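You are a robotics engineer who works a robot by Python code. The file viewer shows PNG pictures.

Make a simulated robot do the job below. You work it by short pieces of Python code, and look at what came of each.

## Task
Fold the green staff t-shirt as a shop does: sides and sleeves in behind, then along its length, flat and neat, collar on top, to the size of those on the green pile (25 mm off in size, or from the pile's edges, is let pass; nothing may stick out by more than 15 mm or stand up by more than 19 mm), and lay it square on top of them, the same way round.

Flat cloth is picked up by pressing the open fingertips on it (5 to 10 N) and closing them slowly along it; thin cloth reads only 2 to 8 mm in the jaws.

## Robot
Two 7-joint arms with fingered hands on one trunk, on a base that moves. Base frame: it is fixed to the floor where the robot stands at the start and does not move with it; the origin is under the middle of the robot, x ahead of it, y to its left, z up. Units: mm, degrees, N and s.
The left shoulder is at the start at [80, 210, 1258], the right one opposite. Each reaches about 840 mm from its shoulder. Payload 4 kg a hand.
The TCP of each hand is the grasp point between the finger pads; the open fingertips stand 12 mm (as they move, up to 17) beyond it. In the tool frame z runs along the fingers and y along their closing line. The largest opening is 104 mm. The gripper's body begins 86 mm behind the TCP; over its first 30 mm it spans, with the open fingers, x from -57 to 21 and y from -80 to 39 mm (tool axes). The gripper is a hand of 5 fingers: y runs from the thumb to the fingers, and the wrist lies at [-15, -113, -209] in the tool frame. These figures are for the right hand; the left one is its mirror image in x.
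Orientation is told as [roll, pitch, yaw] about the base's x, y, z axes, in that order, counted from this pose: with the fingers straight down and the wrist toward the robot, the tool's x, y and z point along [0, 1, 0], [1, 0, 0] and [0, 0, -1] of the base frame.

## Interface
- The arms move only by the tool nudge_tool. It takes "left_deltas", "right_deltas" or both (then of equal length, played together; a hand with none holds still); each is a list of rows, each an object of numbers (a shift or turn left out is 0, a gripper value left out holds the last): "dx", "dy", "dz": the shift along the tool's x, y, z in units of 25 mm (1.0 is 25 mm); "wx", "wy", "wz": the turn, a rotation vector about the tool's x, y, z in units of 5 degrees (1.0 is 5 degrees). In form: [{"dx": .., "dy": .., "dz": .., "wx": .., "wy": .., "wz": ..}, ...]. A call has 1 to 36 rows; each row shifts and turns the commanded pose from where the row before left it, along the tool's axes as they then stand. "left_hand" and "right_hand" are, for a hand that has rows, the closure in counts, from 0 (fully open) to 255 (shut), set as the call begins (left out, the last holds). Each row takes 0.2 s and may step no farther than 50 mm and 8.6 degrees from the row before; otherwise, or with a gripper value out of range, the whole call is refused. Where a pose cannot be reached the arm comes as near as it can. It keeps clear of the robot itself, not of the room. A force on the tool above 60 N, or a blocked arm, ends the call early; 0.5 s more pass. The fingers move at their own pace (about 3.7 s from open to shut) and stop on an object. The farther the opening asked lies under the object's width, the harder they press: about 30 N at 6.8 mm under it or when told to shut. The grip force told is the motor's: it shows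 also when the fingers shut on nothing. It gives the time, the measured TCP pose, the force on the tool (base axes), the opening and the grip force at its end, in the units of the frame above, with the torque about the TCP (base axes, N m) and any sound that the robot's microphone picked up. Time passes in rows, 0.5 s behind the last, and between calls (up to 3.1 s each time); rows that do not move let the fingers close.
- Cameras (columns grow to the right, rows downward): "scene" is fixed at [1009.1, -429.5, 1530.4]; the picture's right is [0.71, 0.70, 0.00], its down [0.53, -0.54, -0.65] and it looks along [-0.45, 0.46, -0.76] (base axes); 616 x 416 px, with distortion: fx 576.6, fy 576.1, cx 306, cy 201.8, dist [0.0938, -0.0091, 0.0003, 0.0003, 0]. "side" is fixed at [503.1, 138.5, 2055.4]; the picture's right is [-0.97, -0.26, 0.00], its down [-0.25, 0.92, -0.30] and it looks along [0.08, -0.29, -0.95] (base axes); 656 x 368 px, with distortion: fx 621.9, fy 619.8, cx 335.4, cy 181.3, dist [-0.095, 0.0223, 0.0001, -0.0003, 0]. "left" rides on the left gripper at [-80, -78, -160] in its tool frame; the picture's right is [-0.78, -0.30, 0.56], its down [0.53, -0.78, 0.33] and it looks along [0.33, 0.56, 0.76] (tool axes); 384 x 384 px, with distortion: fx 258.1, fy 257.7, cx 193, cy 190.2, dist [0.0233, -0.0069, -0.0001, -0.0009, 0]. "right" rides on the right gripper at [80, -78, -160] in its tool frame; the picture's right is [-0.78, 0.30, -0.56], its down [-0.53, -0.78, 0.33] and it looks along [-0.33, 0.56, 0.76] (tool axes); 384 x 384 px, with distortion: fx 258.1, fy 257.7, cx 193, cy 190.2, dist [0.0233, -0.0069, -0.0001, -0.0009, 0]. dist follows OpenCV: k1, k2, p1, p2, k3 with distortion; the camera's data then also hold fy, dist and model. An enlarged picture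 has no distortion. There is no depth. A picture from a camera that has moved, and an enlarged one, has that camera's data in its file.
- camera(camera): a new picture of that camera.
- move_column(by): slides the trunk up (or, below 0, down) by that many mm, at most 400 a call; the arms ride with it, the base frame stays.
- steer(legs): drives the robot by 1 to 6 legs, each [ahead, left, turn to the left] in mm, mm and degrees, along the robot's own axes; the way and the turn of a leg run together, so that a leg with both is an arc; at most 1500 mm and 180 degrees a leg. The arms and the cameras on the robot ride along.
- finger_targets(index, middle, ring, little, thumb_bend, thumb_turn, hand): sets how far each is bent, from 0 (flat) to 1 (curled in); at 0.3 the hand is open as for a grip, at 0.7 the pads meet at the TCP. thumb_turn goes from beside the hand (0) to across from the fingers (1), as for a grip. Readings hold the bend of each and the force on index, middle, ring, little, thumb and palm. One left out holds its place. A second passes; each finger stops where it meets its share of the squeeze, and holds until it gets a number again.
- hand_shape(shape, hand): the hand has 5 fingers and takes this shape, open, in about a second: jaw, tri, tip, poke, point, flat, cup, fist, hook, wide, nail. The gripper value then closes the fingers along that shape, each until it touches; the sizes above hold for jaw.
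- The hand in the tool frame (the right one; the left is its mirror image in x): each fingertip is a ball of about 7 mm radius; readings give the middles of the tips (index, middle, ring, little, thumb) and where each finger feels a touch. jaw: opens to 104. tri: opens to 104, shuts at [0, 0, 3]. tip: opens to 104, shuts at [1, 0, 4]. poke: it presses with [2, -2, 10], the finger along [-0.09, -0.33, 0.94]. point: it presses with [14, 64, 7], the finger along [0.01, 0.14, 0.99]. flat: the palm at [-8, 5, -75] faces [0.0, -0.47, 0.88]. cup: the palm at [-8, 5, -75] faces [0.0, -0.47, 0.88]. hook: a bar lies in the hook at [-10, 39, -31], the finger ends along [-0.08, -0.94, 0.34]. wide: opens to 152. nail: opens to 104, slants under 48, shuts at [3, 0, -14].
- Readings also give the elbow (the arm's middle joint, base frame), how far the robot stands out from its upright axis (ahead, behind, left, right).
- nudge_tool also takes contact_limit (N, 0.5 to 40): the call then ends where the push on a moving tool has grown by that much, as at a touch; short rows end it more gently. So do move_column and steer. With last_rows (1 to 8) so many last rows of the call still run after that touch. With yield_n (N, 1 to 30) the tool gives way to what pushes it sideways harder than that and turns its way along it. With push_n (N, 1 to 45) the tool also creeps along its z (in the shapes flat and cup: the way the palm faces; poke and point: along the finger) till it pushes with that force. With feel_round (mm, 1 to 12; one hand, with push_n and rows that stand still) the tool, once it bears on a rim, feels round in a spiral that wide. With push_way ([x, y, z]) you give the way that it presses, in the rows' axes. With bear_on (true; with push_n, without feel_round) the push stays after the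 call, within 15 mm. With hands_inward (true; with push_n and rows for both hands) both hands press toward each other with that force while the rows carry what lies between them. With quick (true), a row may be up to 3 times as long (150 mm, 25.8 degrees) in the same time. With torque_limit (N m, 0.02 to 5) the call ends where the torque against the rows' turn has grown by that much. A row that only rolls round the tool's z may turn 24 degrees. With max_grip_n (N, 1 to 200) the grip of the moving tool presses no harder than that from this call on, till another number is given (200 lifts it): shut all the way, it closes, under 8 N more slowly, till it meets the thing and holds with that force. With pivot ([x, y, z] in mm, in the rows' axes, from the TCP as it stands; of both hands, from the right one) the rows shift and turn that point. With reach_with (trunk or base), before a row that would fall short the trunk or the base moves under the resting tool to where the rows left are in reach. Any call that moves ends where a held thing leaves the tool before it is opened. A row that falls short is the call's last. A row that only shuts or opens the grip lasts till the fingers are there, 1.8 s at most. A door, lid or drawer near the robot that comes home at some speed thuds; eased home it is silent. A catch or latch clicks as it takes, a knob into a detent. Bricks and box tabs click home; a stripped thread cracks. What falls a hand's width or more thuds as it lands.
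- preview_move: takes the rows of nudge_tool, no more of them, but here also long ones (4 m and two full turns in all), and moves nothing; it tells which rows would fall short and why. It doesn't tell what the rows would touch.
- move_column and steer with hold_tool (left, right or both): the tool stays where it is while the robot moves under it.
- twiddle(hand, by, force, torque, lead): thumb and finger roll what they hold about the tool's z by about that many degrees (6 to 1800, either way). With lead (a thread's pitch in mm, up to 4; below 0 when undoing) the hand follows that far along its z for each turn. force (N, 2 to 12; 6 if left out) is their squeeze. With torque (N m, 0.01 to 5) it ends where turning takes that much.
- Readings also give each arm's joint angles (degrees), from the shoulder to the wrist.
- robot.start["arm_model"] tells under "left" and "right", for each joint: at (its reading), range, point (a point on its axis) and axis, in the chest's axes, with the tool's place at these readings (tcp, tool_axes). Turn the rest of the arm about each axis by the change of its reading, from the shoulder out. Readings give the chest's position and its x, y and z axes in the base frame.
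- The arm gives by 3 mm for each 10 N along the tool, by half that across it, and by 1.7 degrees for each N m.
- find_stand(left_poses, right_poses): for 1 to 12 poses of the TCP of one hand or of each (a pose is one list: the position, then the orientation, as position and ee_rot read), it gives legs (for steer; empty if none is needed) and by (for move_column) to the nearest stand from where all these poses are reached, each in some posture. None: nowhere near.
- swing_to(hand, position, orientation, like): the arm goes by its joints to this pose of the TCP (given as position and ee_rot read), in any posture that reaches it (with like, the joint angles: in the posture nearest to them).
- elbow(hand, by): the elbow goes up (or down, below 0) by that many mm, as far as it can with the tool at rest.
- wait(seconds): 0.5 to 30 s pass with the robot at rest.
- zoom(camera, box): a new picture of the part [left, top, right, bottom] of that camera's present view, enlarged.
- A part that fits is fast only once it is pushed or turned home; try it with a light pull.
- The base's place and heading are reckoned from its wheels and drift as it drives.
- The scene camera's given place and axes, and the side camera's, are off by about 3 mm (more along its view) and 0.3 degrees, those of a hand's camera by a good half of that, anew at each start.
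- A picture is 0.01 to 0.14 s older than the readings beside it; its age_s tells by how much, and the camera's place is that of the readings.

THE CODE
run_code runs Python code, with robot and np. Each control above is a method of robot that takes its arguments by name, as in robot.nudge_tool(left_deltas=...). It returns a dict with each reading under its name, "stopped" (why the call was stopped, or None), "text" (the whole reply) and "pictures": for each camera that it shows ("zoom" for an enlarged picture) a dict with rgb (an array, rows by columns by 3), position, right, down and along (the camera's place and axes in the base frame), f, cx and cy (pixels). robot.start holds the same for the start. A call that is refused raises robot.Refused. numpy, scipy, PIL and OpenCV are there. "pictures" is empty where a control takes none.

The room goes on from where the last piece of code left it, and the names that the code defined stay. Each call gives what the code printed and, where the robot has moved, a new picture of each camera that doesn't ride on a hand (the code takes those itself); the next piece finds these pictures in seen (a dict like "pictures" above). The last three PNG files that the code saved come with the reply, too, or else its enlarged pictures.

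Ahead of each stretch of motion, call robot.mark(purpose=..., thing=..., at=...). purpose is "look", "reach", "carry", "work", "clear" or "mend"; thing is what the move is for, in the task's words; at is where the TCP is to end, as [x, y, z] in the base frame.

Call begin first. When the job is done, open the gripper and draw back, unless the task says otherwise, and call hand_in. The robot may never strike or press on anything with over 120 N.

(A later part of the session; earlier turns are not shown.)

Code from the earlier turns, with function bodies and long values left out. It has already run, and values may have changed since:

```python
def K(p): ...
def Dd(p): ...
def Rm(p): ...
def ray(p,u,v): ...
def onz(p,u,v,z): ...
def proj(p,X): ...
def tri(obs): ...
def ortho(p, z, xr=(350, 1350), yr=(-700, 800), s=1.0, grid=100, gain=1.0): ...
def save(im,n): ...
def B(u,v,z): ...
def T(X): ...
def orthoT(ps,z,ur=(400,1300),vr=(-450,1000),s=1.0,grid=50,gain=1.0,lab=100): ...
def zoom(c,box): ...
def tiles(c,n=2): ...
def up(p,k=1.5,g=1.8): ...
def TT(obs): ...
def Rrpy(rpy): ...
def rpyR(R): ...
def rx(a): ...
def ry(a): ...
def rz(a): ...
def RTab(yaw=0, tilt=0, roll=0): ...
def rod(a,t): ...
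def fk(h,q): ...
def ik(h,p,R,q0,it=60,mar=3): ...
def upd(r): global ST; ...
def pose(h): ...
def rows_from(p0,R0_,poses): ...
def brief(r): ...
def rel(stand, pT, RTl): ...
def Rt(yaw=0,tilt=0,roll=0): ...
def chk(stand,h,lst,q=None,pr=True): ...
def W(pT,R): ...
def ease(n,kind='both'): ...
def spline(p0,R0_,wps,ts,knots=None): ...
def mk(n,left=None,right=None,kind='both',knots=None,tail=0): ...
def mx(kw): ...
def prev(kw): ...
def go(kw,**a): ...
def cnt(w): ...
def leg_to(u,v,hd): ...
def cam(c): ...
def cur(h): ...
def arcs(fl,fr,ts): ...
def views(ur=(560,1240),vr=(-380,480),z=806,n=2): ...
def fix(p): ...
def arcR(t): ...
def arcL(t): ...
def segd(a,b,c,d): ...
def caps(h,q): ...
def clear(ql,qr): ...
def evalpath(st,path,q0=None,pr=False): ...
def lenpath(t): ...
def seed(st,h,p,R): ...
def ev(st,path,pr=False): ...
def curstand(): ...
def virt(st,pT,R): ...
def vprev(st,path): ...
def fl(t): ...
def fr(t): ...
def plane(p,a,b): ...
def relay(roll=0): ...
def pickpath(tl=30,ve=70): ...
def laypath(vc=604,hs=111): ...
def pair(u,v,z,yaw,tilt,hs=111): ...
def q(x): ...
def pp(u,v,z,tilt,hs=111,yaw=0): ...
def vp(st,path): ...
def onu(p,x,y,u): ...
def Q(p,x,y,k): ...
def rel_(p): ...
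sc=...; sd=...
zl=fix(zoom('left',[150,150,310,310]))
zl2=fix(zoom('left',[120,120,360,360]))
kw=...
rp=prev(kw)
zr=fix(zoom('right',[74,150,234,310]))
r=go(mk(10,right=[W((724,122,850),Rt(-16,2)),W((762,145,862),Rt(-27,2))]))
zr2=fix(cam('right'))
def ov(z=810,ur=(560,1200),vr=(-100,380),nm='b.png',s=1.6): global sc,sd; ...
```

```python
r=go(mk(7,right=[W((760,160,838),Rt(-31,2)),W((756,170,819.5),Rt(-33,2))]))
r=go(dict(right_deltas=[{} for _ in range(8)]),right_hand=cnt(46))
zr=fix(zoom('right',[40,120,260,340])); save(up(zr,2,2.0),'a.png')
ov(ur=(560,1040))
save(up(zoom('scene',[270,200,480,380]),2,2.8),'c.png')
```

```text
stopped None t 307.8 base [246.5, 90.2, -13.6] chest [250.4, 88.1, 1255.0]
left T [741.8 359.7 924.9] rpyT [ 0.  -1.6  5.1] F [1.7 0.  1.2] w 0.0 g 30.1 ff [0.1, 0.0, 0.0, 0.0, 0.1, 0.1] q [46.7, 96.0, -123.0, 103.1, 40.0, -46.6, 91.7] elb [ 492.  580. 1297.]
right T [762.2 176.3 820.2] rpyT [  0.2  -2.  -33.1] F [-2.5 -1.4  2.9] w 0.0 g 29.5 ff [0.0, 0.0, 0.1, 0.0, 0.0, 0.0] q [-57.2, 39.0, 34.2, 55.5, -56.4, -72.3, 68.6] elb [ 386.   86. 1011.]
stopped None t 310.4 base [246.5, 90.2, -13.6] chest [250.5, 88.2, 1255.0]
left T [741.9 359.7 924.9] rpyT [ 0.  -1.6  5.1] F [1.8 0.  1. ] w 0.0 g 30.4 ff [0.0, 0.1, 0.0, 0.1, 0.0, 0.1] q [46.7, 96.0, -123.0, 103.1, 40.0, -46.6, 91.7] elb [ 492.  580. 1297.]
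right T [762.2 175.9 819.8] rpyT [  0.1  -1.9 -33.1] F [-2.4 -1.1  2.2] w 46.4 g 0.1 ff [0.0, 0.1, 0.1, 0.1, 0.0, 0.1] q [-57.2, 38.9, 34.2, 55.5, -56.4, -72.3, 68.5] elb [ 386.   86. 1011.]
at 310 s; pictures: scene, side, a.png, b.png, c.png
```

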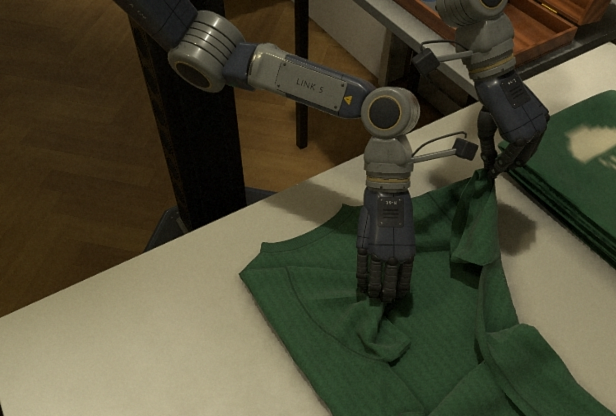

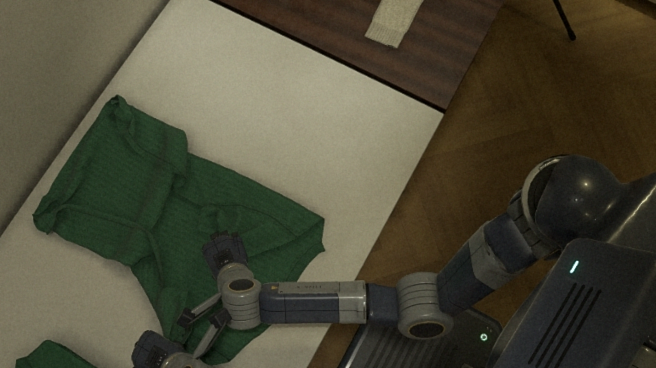

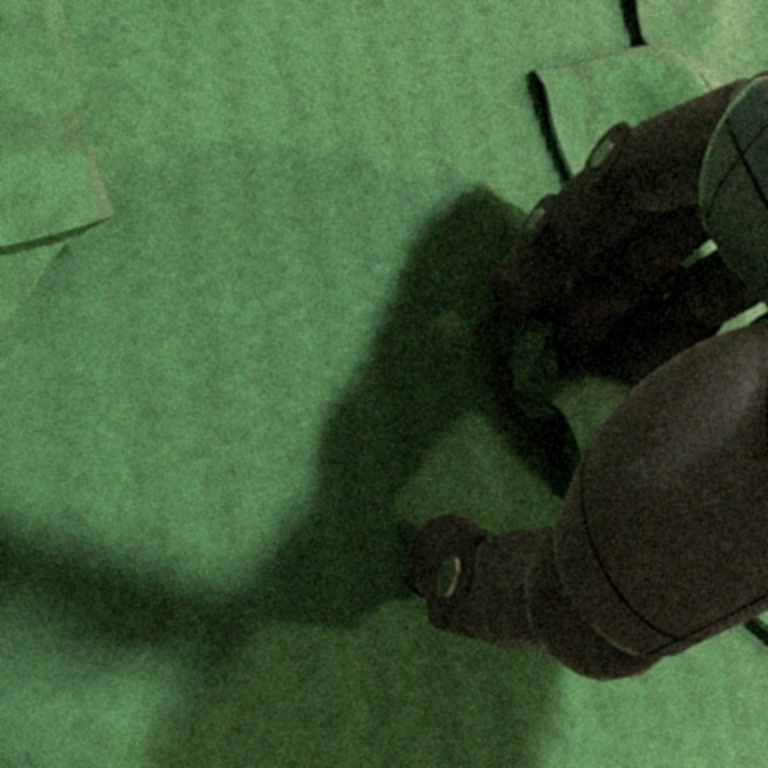

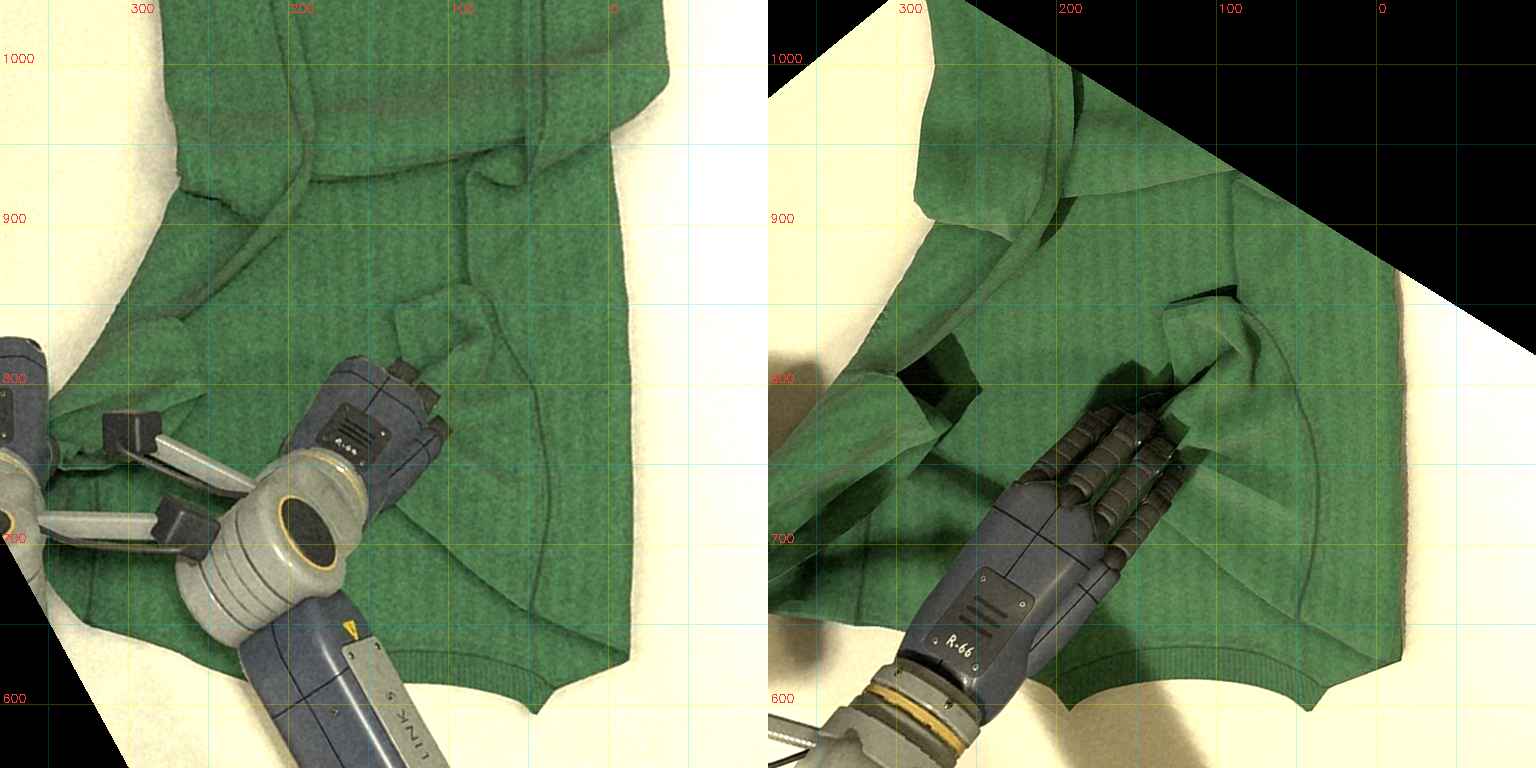

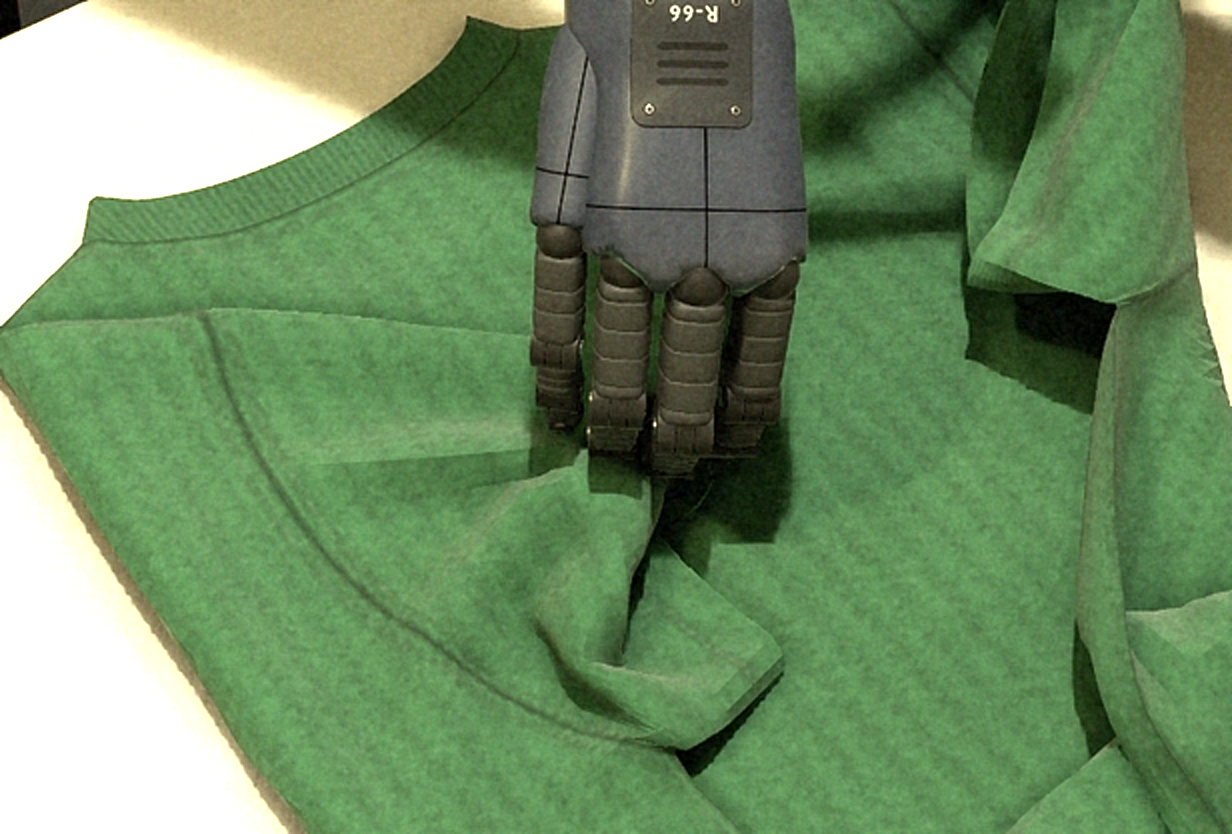

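```python
robot.mark(purpose='mend',thing='green t-shirt, buckled right cuff',at=W((880,125,822),Rt())[0].tolist())
r=go(mk(9,right=[W((756,166,850),Rt(-30,0)),W((775,112,868),Rt(0,-10))]))
zr=fix(cam('right')); save(up(zr,3,1.8),'a.png')
ov(ur=(560,1040))
z1=zoom('scene',[300,240,460,380]); save(up(z1,2,2.8),'c.png')
```

```text
stopped None t 312.4 base [246.5, 90.2, -13.6] chest [250.7, 87.6, 1254.6]
left T [742.  359.7 924.8] rpyT [ 0.  -1.6  5.1] F [1.2 0.2 0.8] w 0.0 g 30.6 ff [0.0, 0.0, 0.0, 0.0, 0.1, 0.0] q [46.8, 96.0, -123.0, 103.2, 40.0, -46.5, 91.7] elb [ 492.  580. 1297.]
right T [782.6 116.7 867.6] rpyT [ 0.2 10.   0.3] F [-1.3  0.6 -0.2] w 46.4 g 0.0 ff [0.0, 0.0, 0.0, 0.1, 0.0, 0.0] q [-45.4, 39.6, 39.1, 70.6, -27.5, -75.2, 7.5] elb [ 416.   69. 1014.]
at 313 s; pictures: scene, side, a.png, b.png, c.png
```

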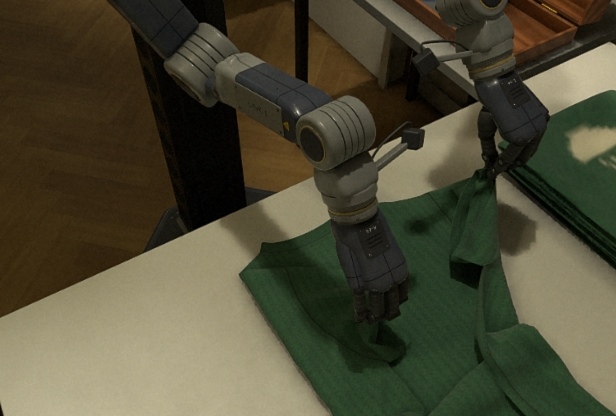

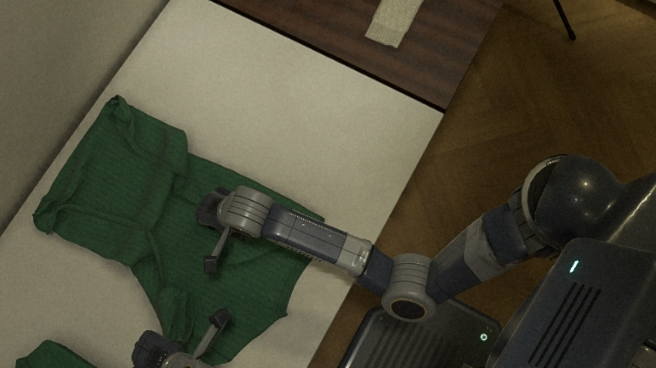

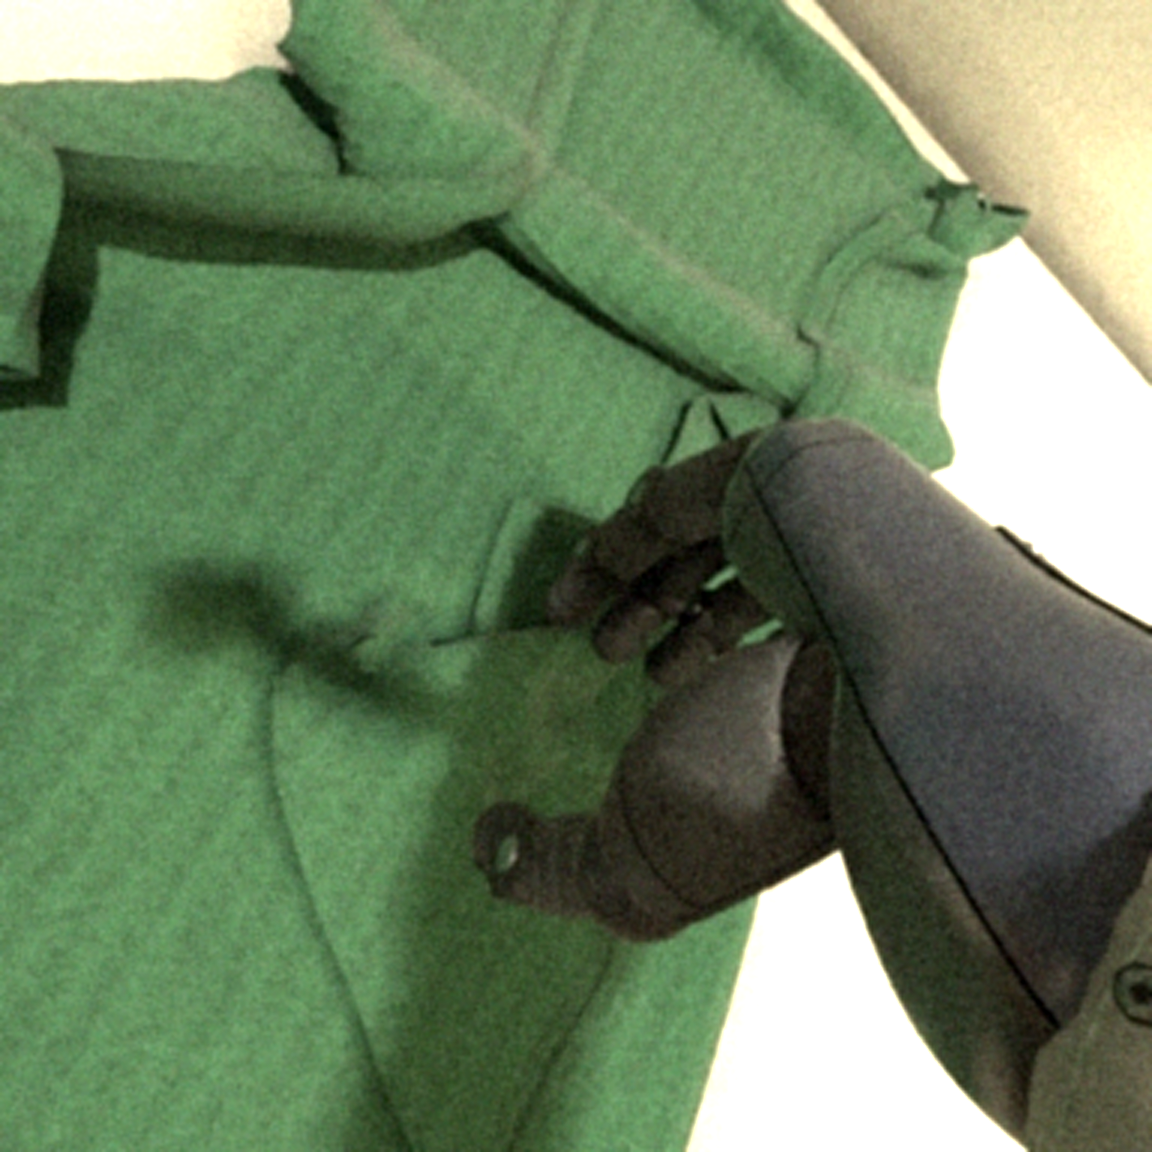

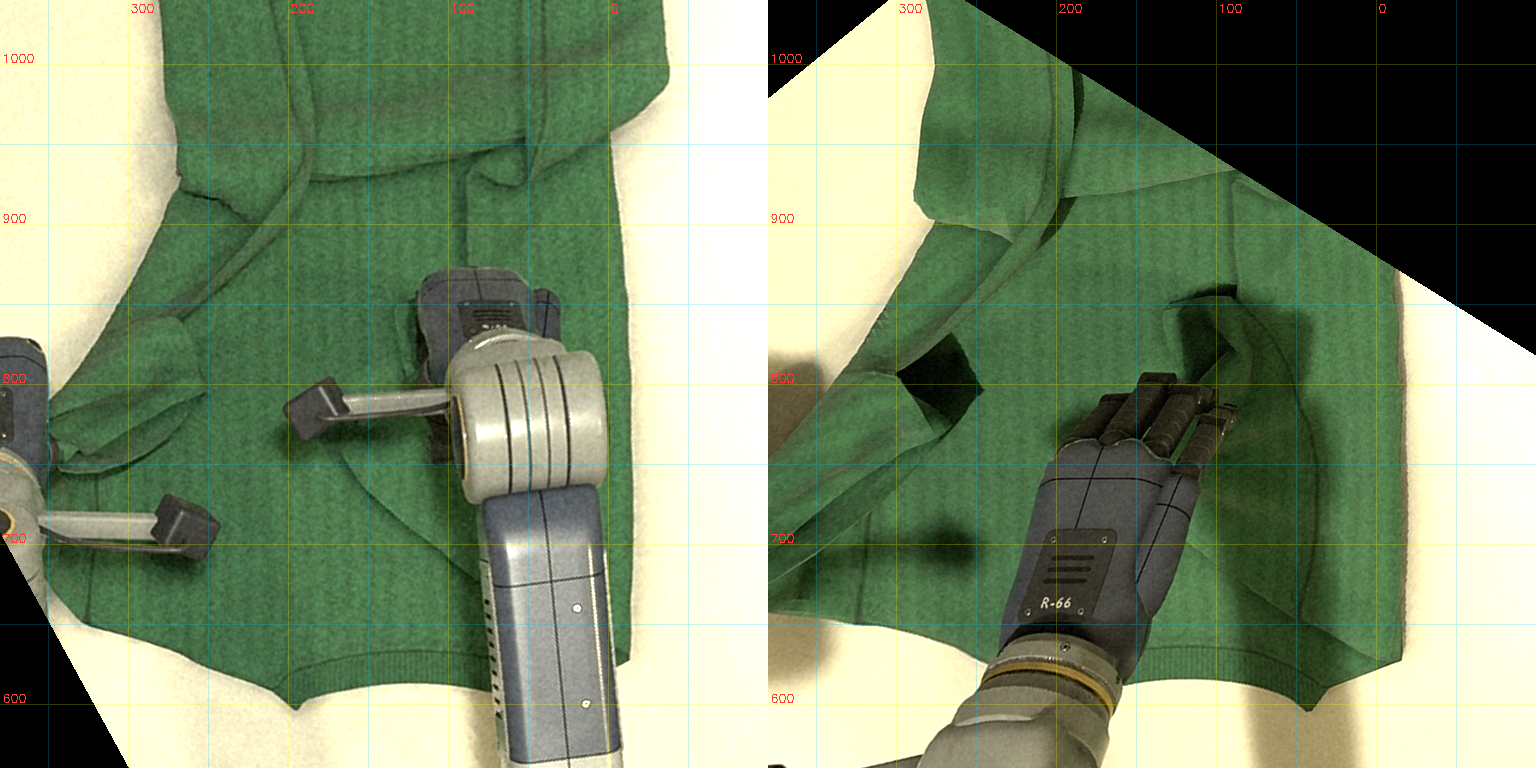

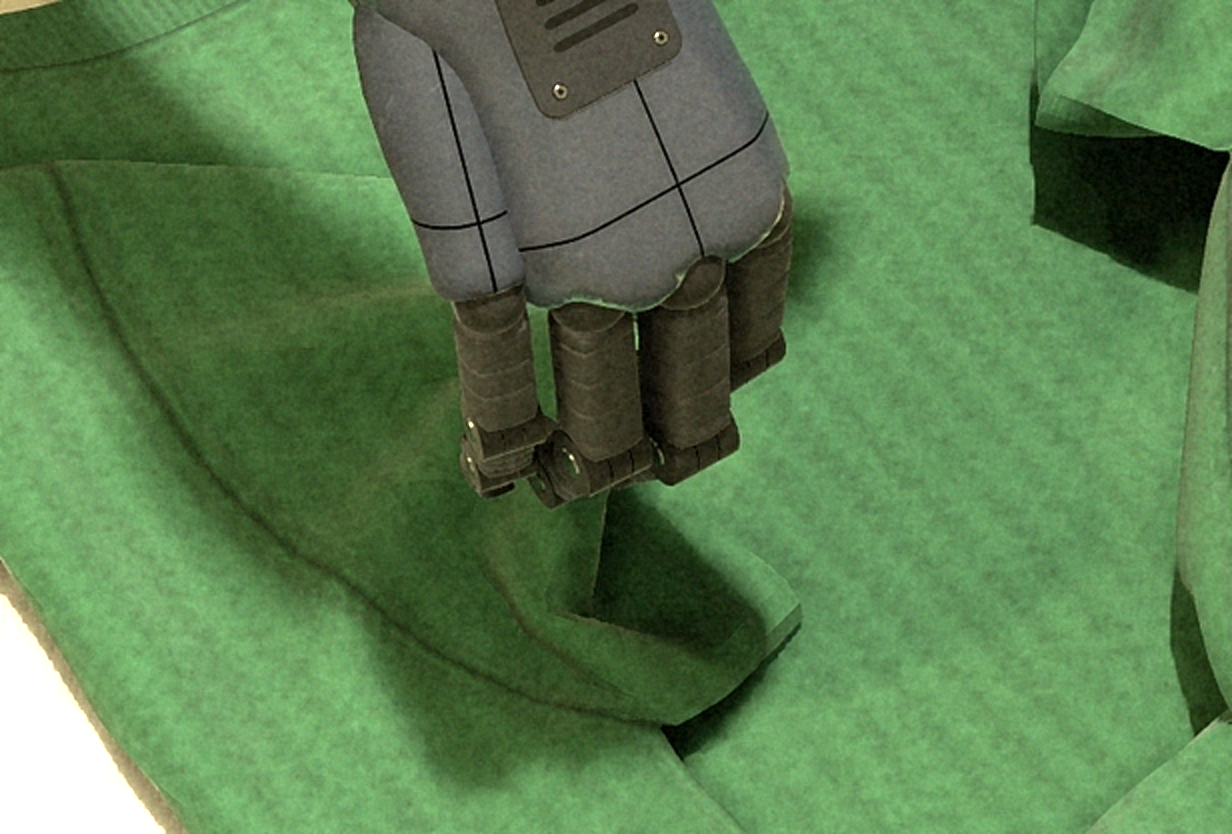

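```python
kw=mk(18,right=[W((801,119,842),Rt(0,-10)),W((804,119,824),Rt(0,-10)),W((864,119,824),Rt(0,-10)),W((866,119,868),Rt(0,-8))],kind='lin',knots=np.array([0,3,6,14,18])/18)
rp=prev(kw)
if 'every row is in reach' in rp['text']:
    r=go(kw)
    zr=fix(cam('right')); save(up(zr,3,1.8),'a.png')
    ov(ur=(560,1040))
    z1=zoom('scene',[300,240,480,400]); save(up(z1,2,2.8),'c.png')
```

```text
right_deltas 18 max mm 15.4 max deg 0.5
every row is in reach
right fingertips at the last pose, as now bent (base frame): [[907.0, -86.0, 860.0], [903.0, -102.0, 860.0], [899.0, -119.0, 863.0], [899.0, -134.0, 876.0], [847.0, -77.0, 869.0]]
stopped None t 316.7 base [246.5, 90.2, -13.6] chest [250.9, 87.8, 1254.3]
left T [741.8 359.7 924.9] rpyT [ 0.  -1.6  5. ] F [1.3 0.3 0.9] w 0.0 g 30.1 ff [0.1, 0.0, 0.1, 0.1, 0.0, 0.0] q [46.8, 96.1, -122.9, 103.3, 40.1, -46.6, 91.7] elb [ 492.  580. 1297.]
right T [872.7 123.7 867.7] rpyT [-0.3  8.  -0. ] F [-1.  -1.5  1.1] w 46.2 g 0.1 ff [0.0, 0.0, 0.0, 0.0, 0.0, 0.0] q [-33.6, 54.6, 37.2, 43.4, -34.6, -62.6, 9.9] elb [ 489.   72. 1068.]
at 317 s; pictures: scene, side, a.png, b.png, c.png
```

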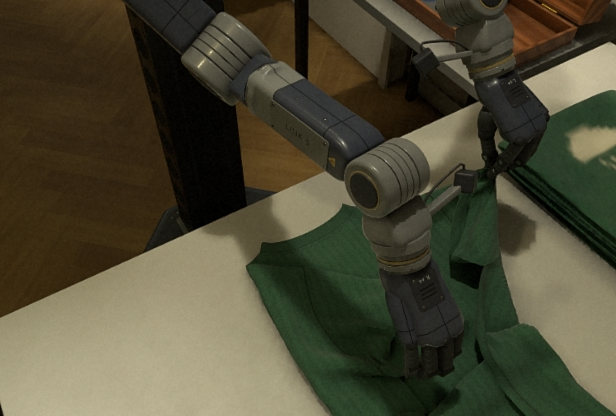

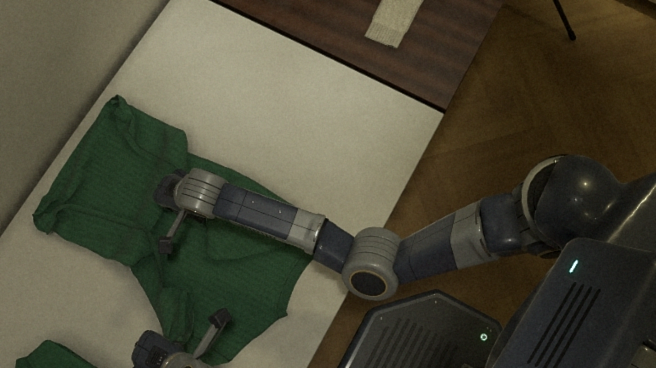

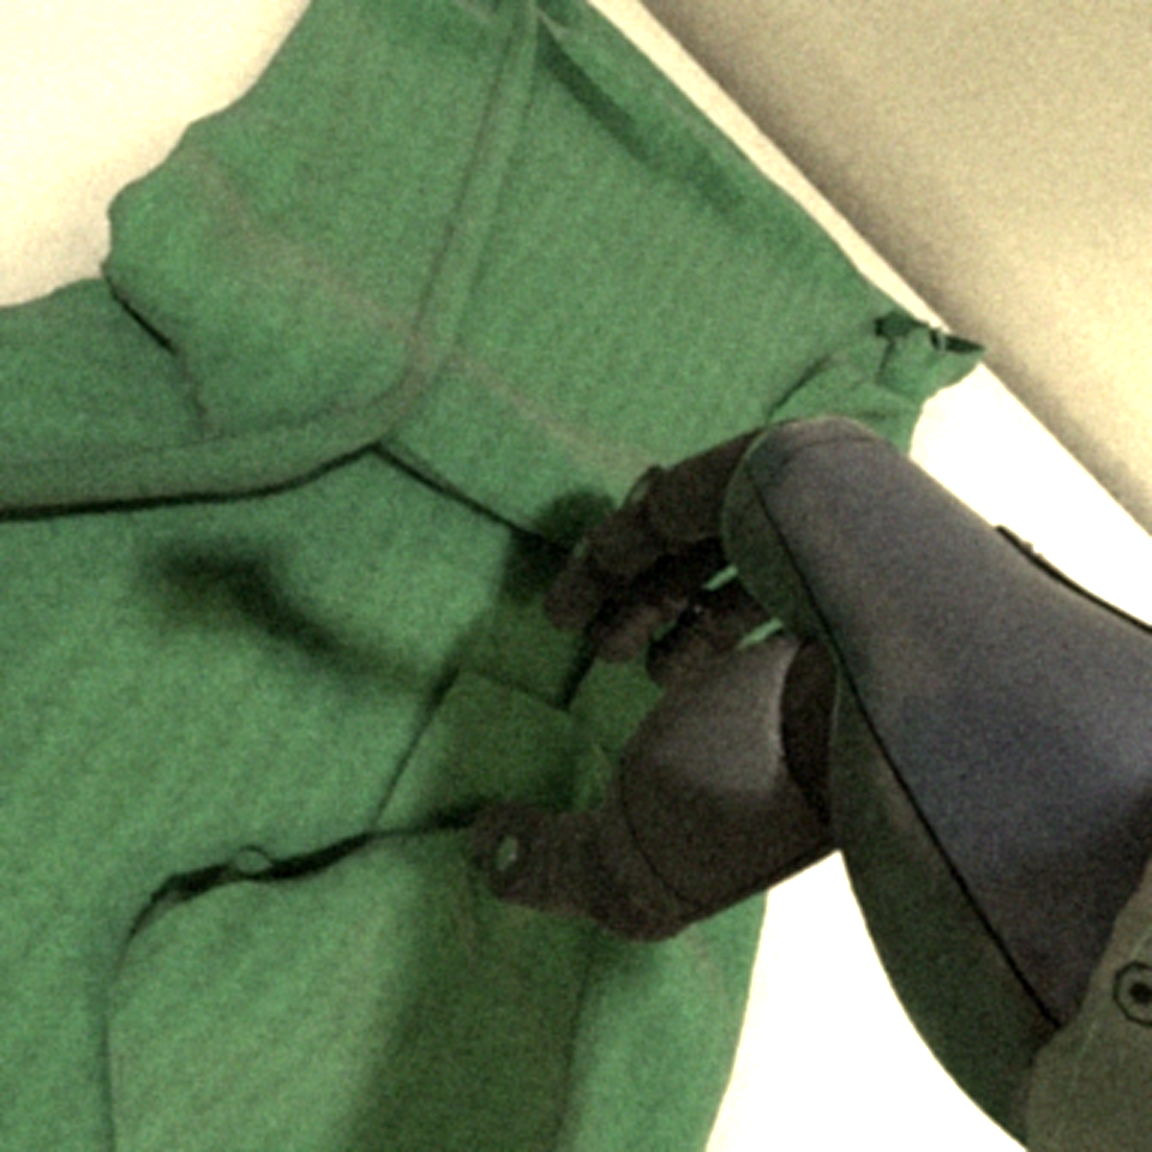

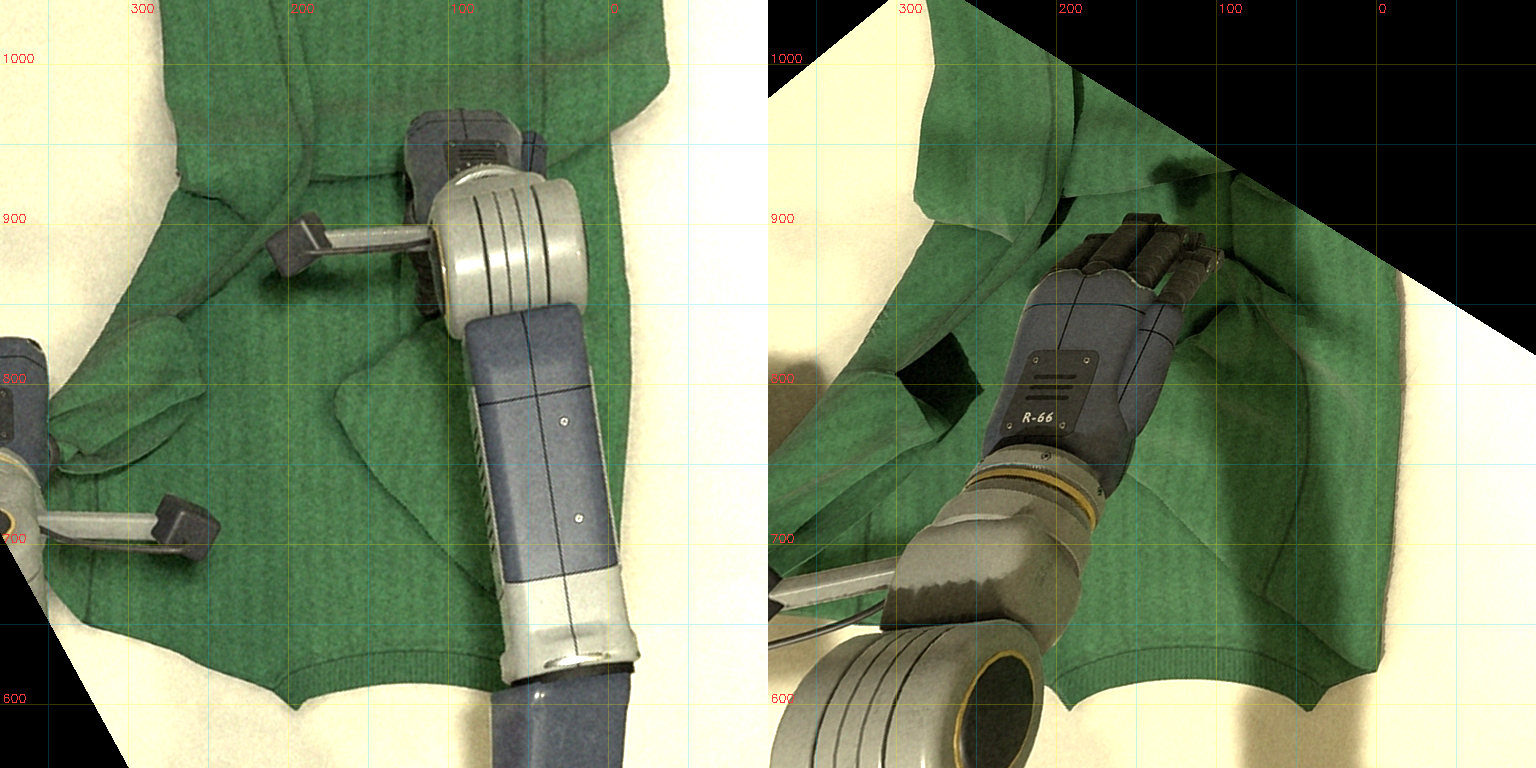

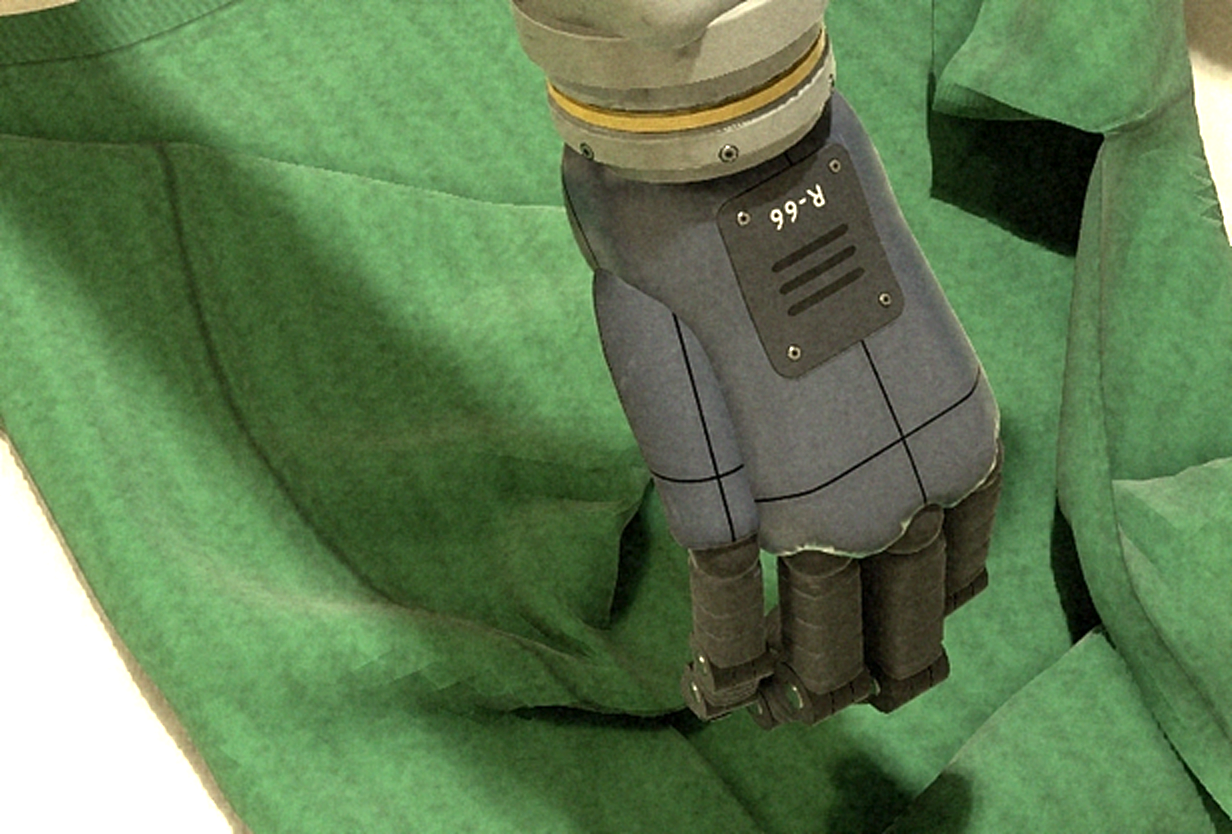

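```python
robot.mark(purpose='mend',thing='green t-shirt, drawn toward me to pull out the leftover fold',at=W((545,128,816),Rt())[0].tolist())
kw=mk(18,right=[W((770,110,880),Rt(45,-4)),W((680,128,838),Rt(85,-1.5))])
rp=prev(kw)
c=curstand()
print(vp(c,[(((735,355,925),Rt(5,2)),((770,110,880),Rt(45,-4))),(((735,355,925),Rt(5,2)),((680,128,817),Rt(85,-1.5))),(((600,355,925),Rt(5,2)),((545,128,817),Rt(85,-1.5)))]))
if 'every row is in reach' in rp['text']:
    r=go(kw,right_hand=0)
    print(r['right_fingertips'])
    ov(ur=(560,1040))
    z1=zoom('scene',[320,250,480,400]); save(up(z1,2,2.6),'c.png')
    zr=fix(cam('right')); save(up(zr,3,1.8),'a.png')
```

```text
right_deltas 18 max mm 14.5 max deg 6.5
every row is in reach
right fingertips at the last pose, as now bent (base frame): [[703.0, -1.0, 834.0], [719.0, -7.0, 834.0], [735.0, -12.0, 837.0], [750.0, -15.0, 850.0], [689.0, -61.0, 836.0]]
every row is in reach
stopped None t 320.8 base [246.5, 90.2, -13.6] chest [250.5, 87.6, 1254.1]
left T [742.  359.7 924.8] rpyT [ 0.  -1.6  5. ] F [0.7 0.4 1.1] w 0.0 g 30.1 ff [0.1, 0.0, 0.0, 0.1, 0.0, 0.0] q [46.8, 96.1, -122.9, 103.2, 40.2, -46.5, 91.6] elb [ 492.  580. 1297.]
right T [687.3 133.6 838.7] rpyT [ 0.4  1.3 85. ] F [-1.3 -0.3  0.3] w 98.0 g 0.1 ff [0.1, 0.2, 0.1, 0.1, 0.1, 0.0] q [-36.6, 29.1, 35.6, 75.3, 18.9, -93.8, -79.1] elb [398.  20. 984.]
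[[5.8, 58.2, 3.0], [-11.3, 59.5, 4.0], [-28.2, 59.4, 0.0], [-43.4, 57.8, -19.5], [0.3, -58.7, 0.8]]
at 323 s; pictures: scene, side, b.png, c.png, a.png
```

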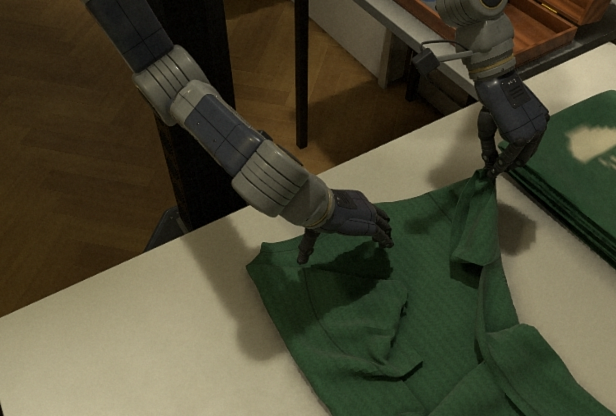

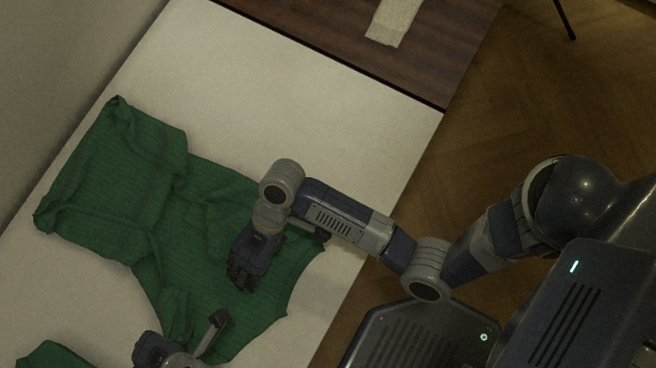

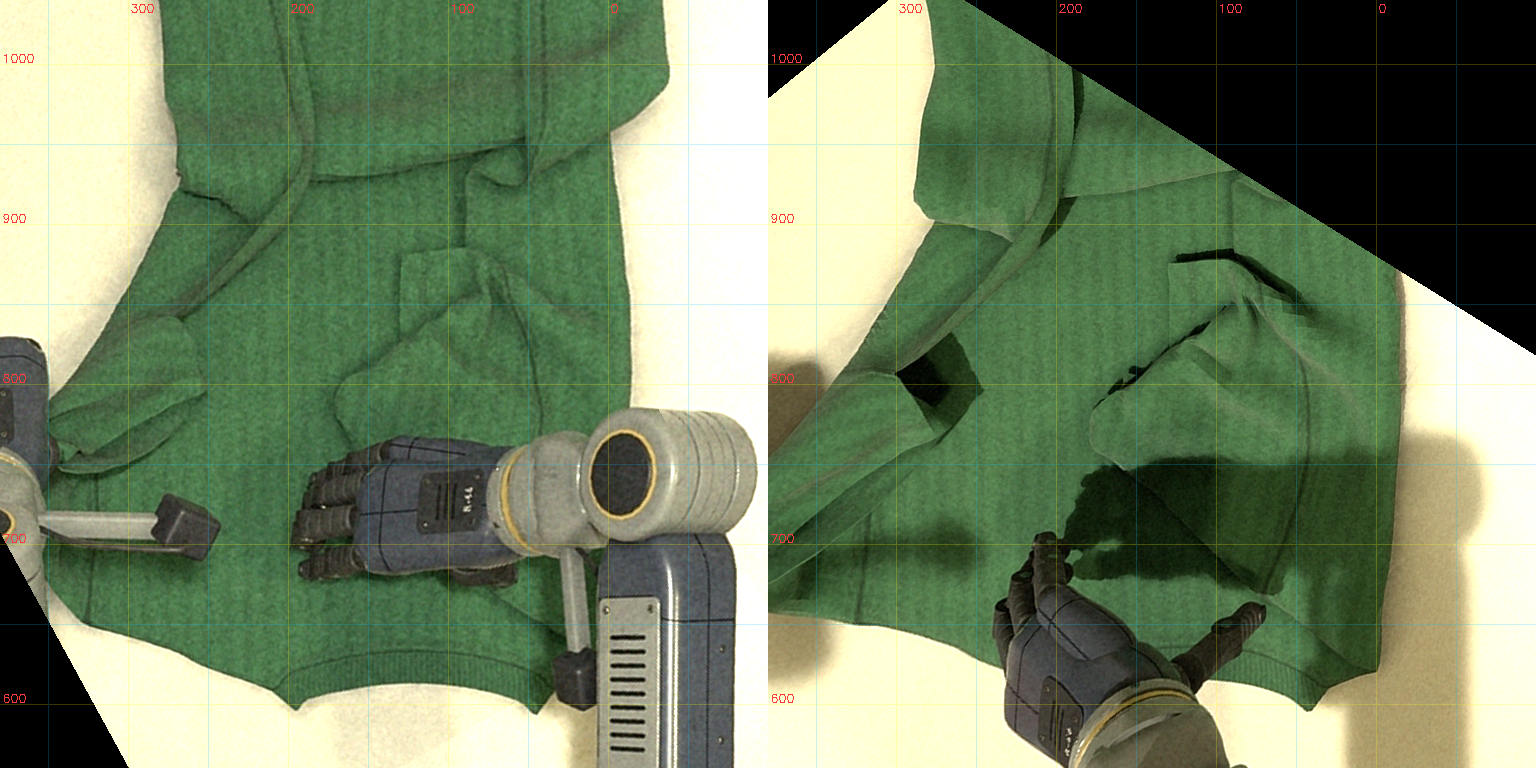

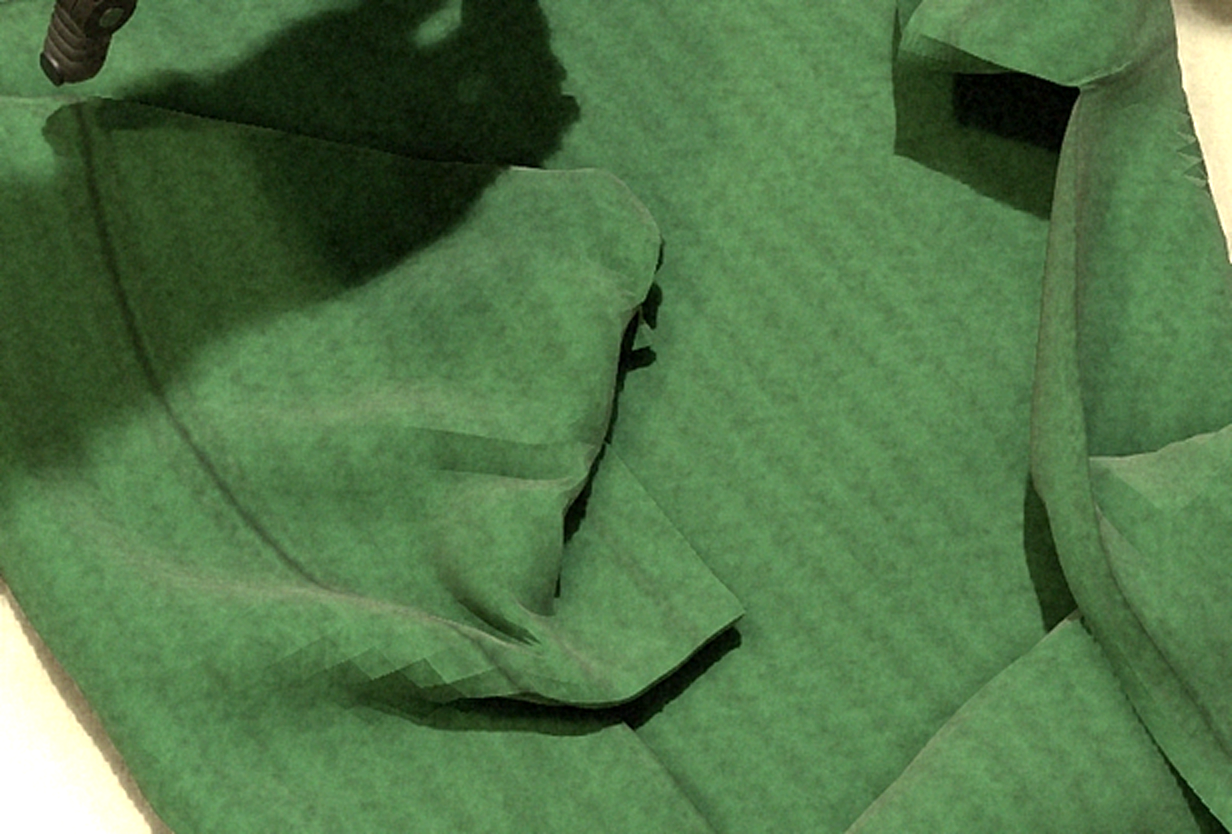

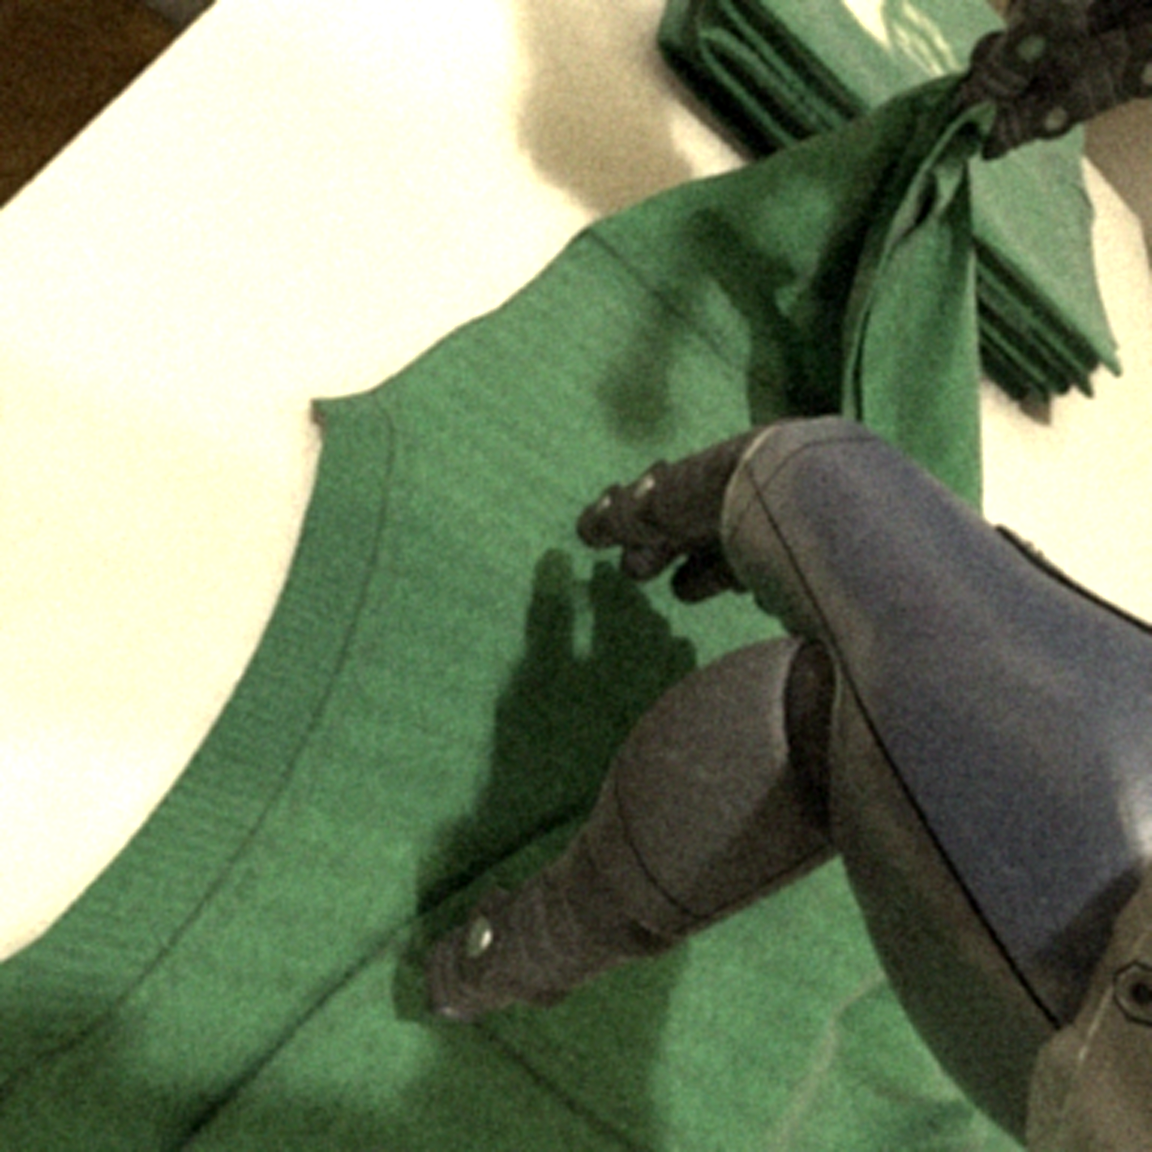

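```python
r=go(mk(4,right=[W((680,128,819),Rt(85,-1.5))]))
r=go(dict(right_deltas=[{} for _ in range(6)]),push_n=5)
def shift(h,d): 
    p,R=cur(h); return W(p+np.array(d,float),R)
kw=mk(20,left=[shift('left',(-135,0,0))],right=[shift('right',(-135,0,0))])
rp=prev(kw)
if 'every row is in reach' in rp['text']:
    r=go(kw)
    ov(ur=(440,1200))
    save(up(cam('scene'),2,2.4),'c.png')
```

```text
stopped None t 325.8 base [246.5, 90.2, -13.6] chest [250.5, 87.6, 1254.1]
left T [741.9 359.6 924.8] rpyT [ 0.  -1.6  5. ] F [0.6 0.4 0.8] w 0.0 g 29.3 ff [0.0, 0.1, 0.1, 0.0, 0.1, 0.0] q [46.8, 96.1, -122.9, 103.2, 40.2, -46.5, 91.6] elb [ 492.  580. 1297.]
right T [687.  132.7 818.1] rpyT [ 0.   1.6 84.9] F [-1.  -0.8  0.9] w 98.0 g 0.2 ff [0.0, 0.0, 0.1, 0.0, 0.0, 0.0] q [-36.5, 27.9, 35.5, 72.9, 19.3, -90.5, -80.5] elb [393.  17. 981.]
stopped None t 327.2 base [246.5, 90.2, -13.6] chest [249.9, 87.7, 1254.2]
left T [741.7 359.6 924.9] rpyT [ 0.  -1.6  5. ] F [0.7 0.5 1. ] w 0.0 g 29.8 ff [0.0, 0.1, 0.0, 0.1, 0.0, 0.1] q [46.7, 96.1, -123.0, 103.1, 40.2, -46.5, 91.6] elb [ 492.  580. 1297.]
right T [687.2 132.4 814.1] rpyT [-0.2  1.2 84.9] F [-2.4 -0.2  5.2] w 98.0 g 0.0 ff [0.0, 0.0, 0.1, 0.1, 0.0, 0.0] q [-36.3, 27.6, 35.6, 72.3, 19.8, -89.6, -81.2] elb [392.  16. 981.]
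left_deltas 20 max mm 9.2 max deg 0.0
right_deltas 20 max mm 9.2 max deg 0.0
every row is in reach
left fingertips at the last pose, as now bent (base frame): [[677.0, 200.0, 919.0], [673.0, 220.0, 921.0], [677.0, 235.0, 924.0], [682.0, 250.0, 936.0], [670.0, 209.0, 921.0]]
right fingertips at the last pose, as now bent (base frame): [[581.0, 56.0, 808.0], [597.0, 52.0, 807.0], [613.0, 46.0, 811.0], [627.0, 40.0, 830.0], [549.0, -56.0, 813.0]]
stopped None t 331.6 base [246.6, 90.2, -13.6] chest [249.2, 87.7, 1253.9]
left T [606.2 359.2 924.4] rpyT [ 0.  -1.6  5. ] F [2.5 0.1 1. ] w 0.0 g 30.2 ff [0.0, 0.0, 0.0, 0.0, 0.1, 0.0] q [60.3, 92.4, -129.4, 129.1, 19.4, -60.4, 104.1] elb [ 435.  620. 1279.]
right T [552.3 132.7 814.4] rpyT [-0.2  1.2 84.7] F [-0.5 -0.2  2.5] w 97.8 g 0.0 ff [0.1, 0.0, 0.0, 0.0, 0.0, 0.0] q [-51.4, -0.2, 31.8, 100.3, 32.3, -84.1, -64.2] elb [279. -74. 954.]
at 333 s; pictures: scene, side, b.png, c.png
```

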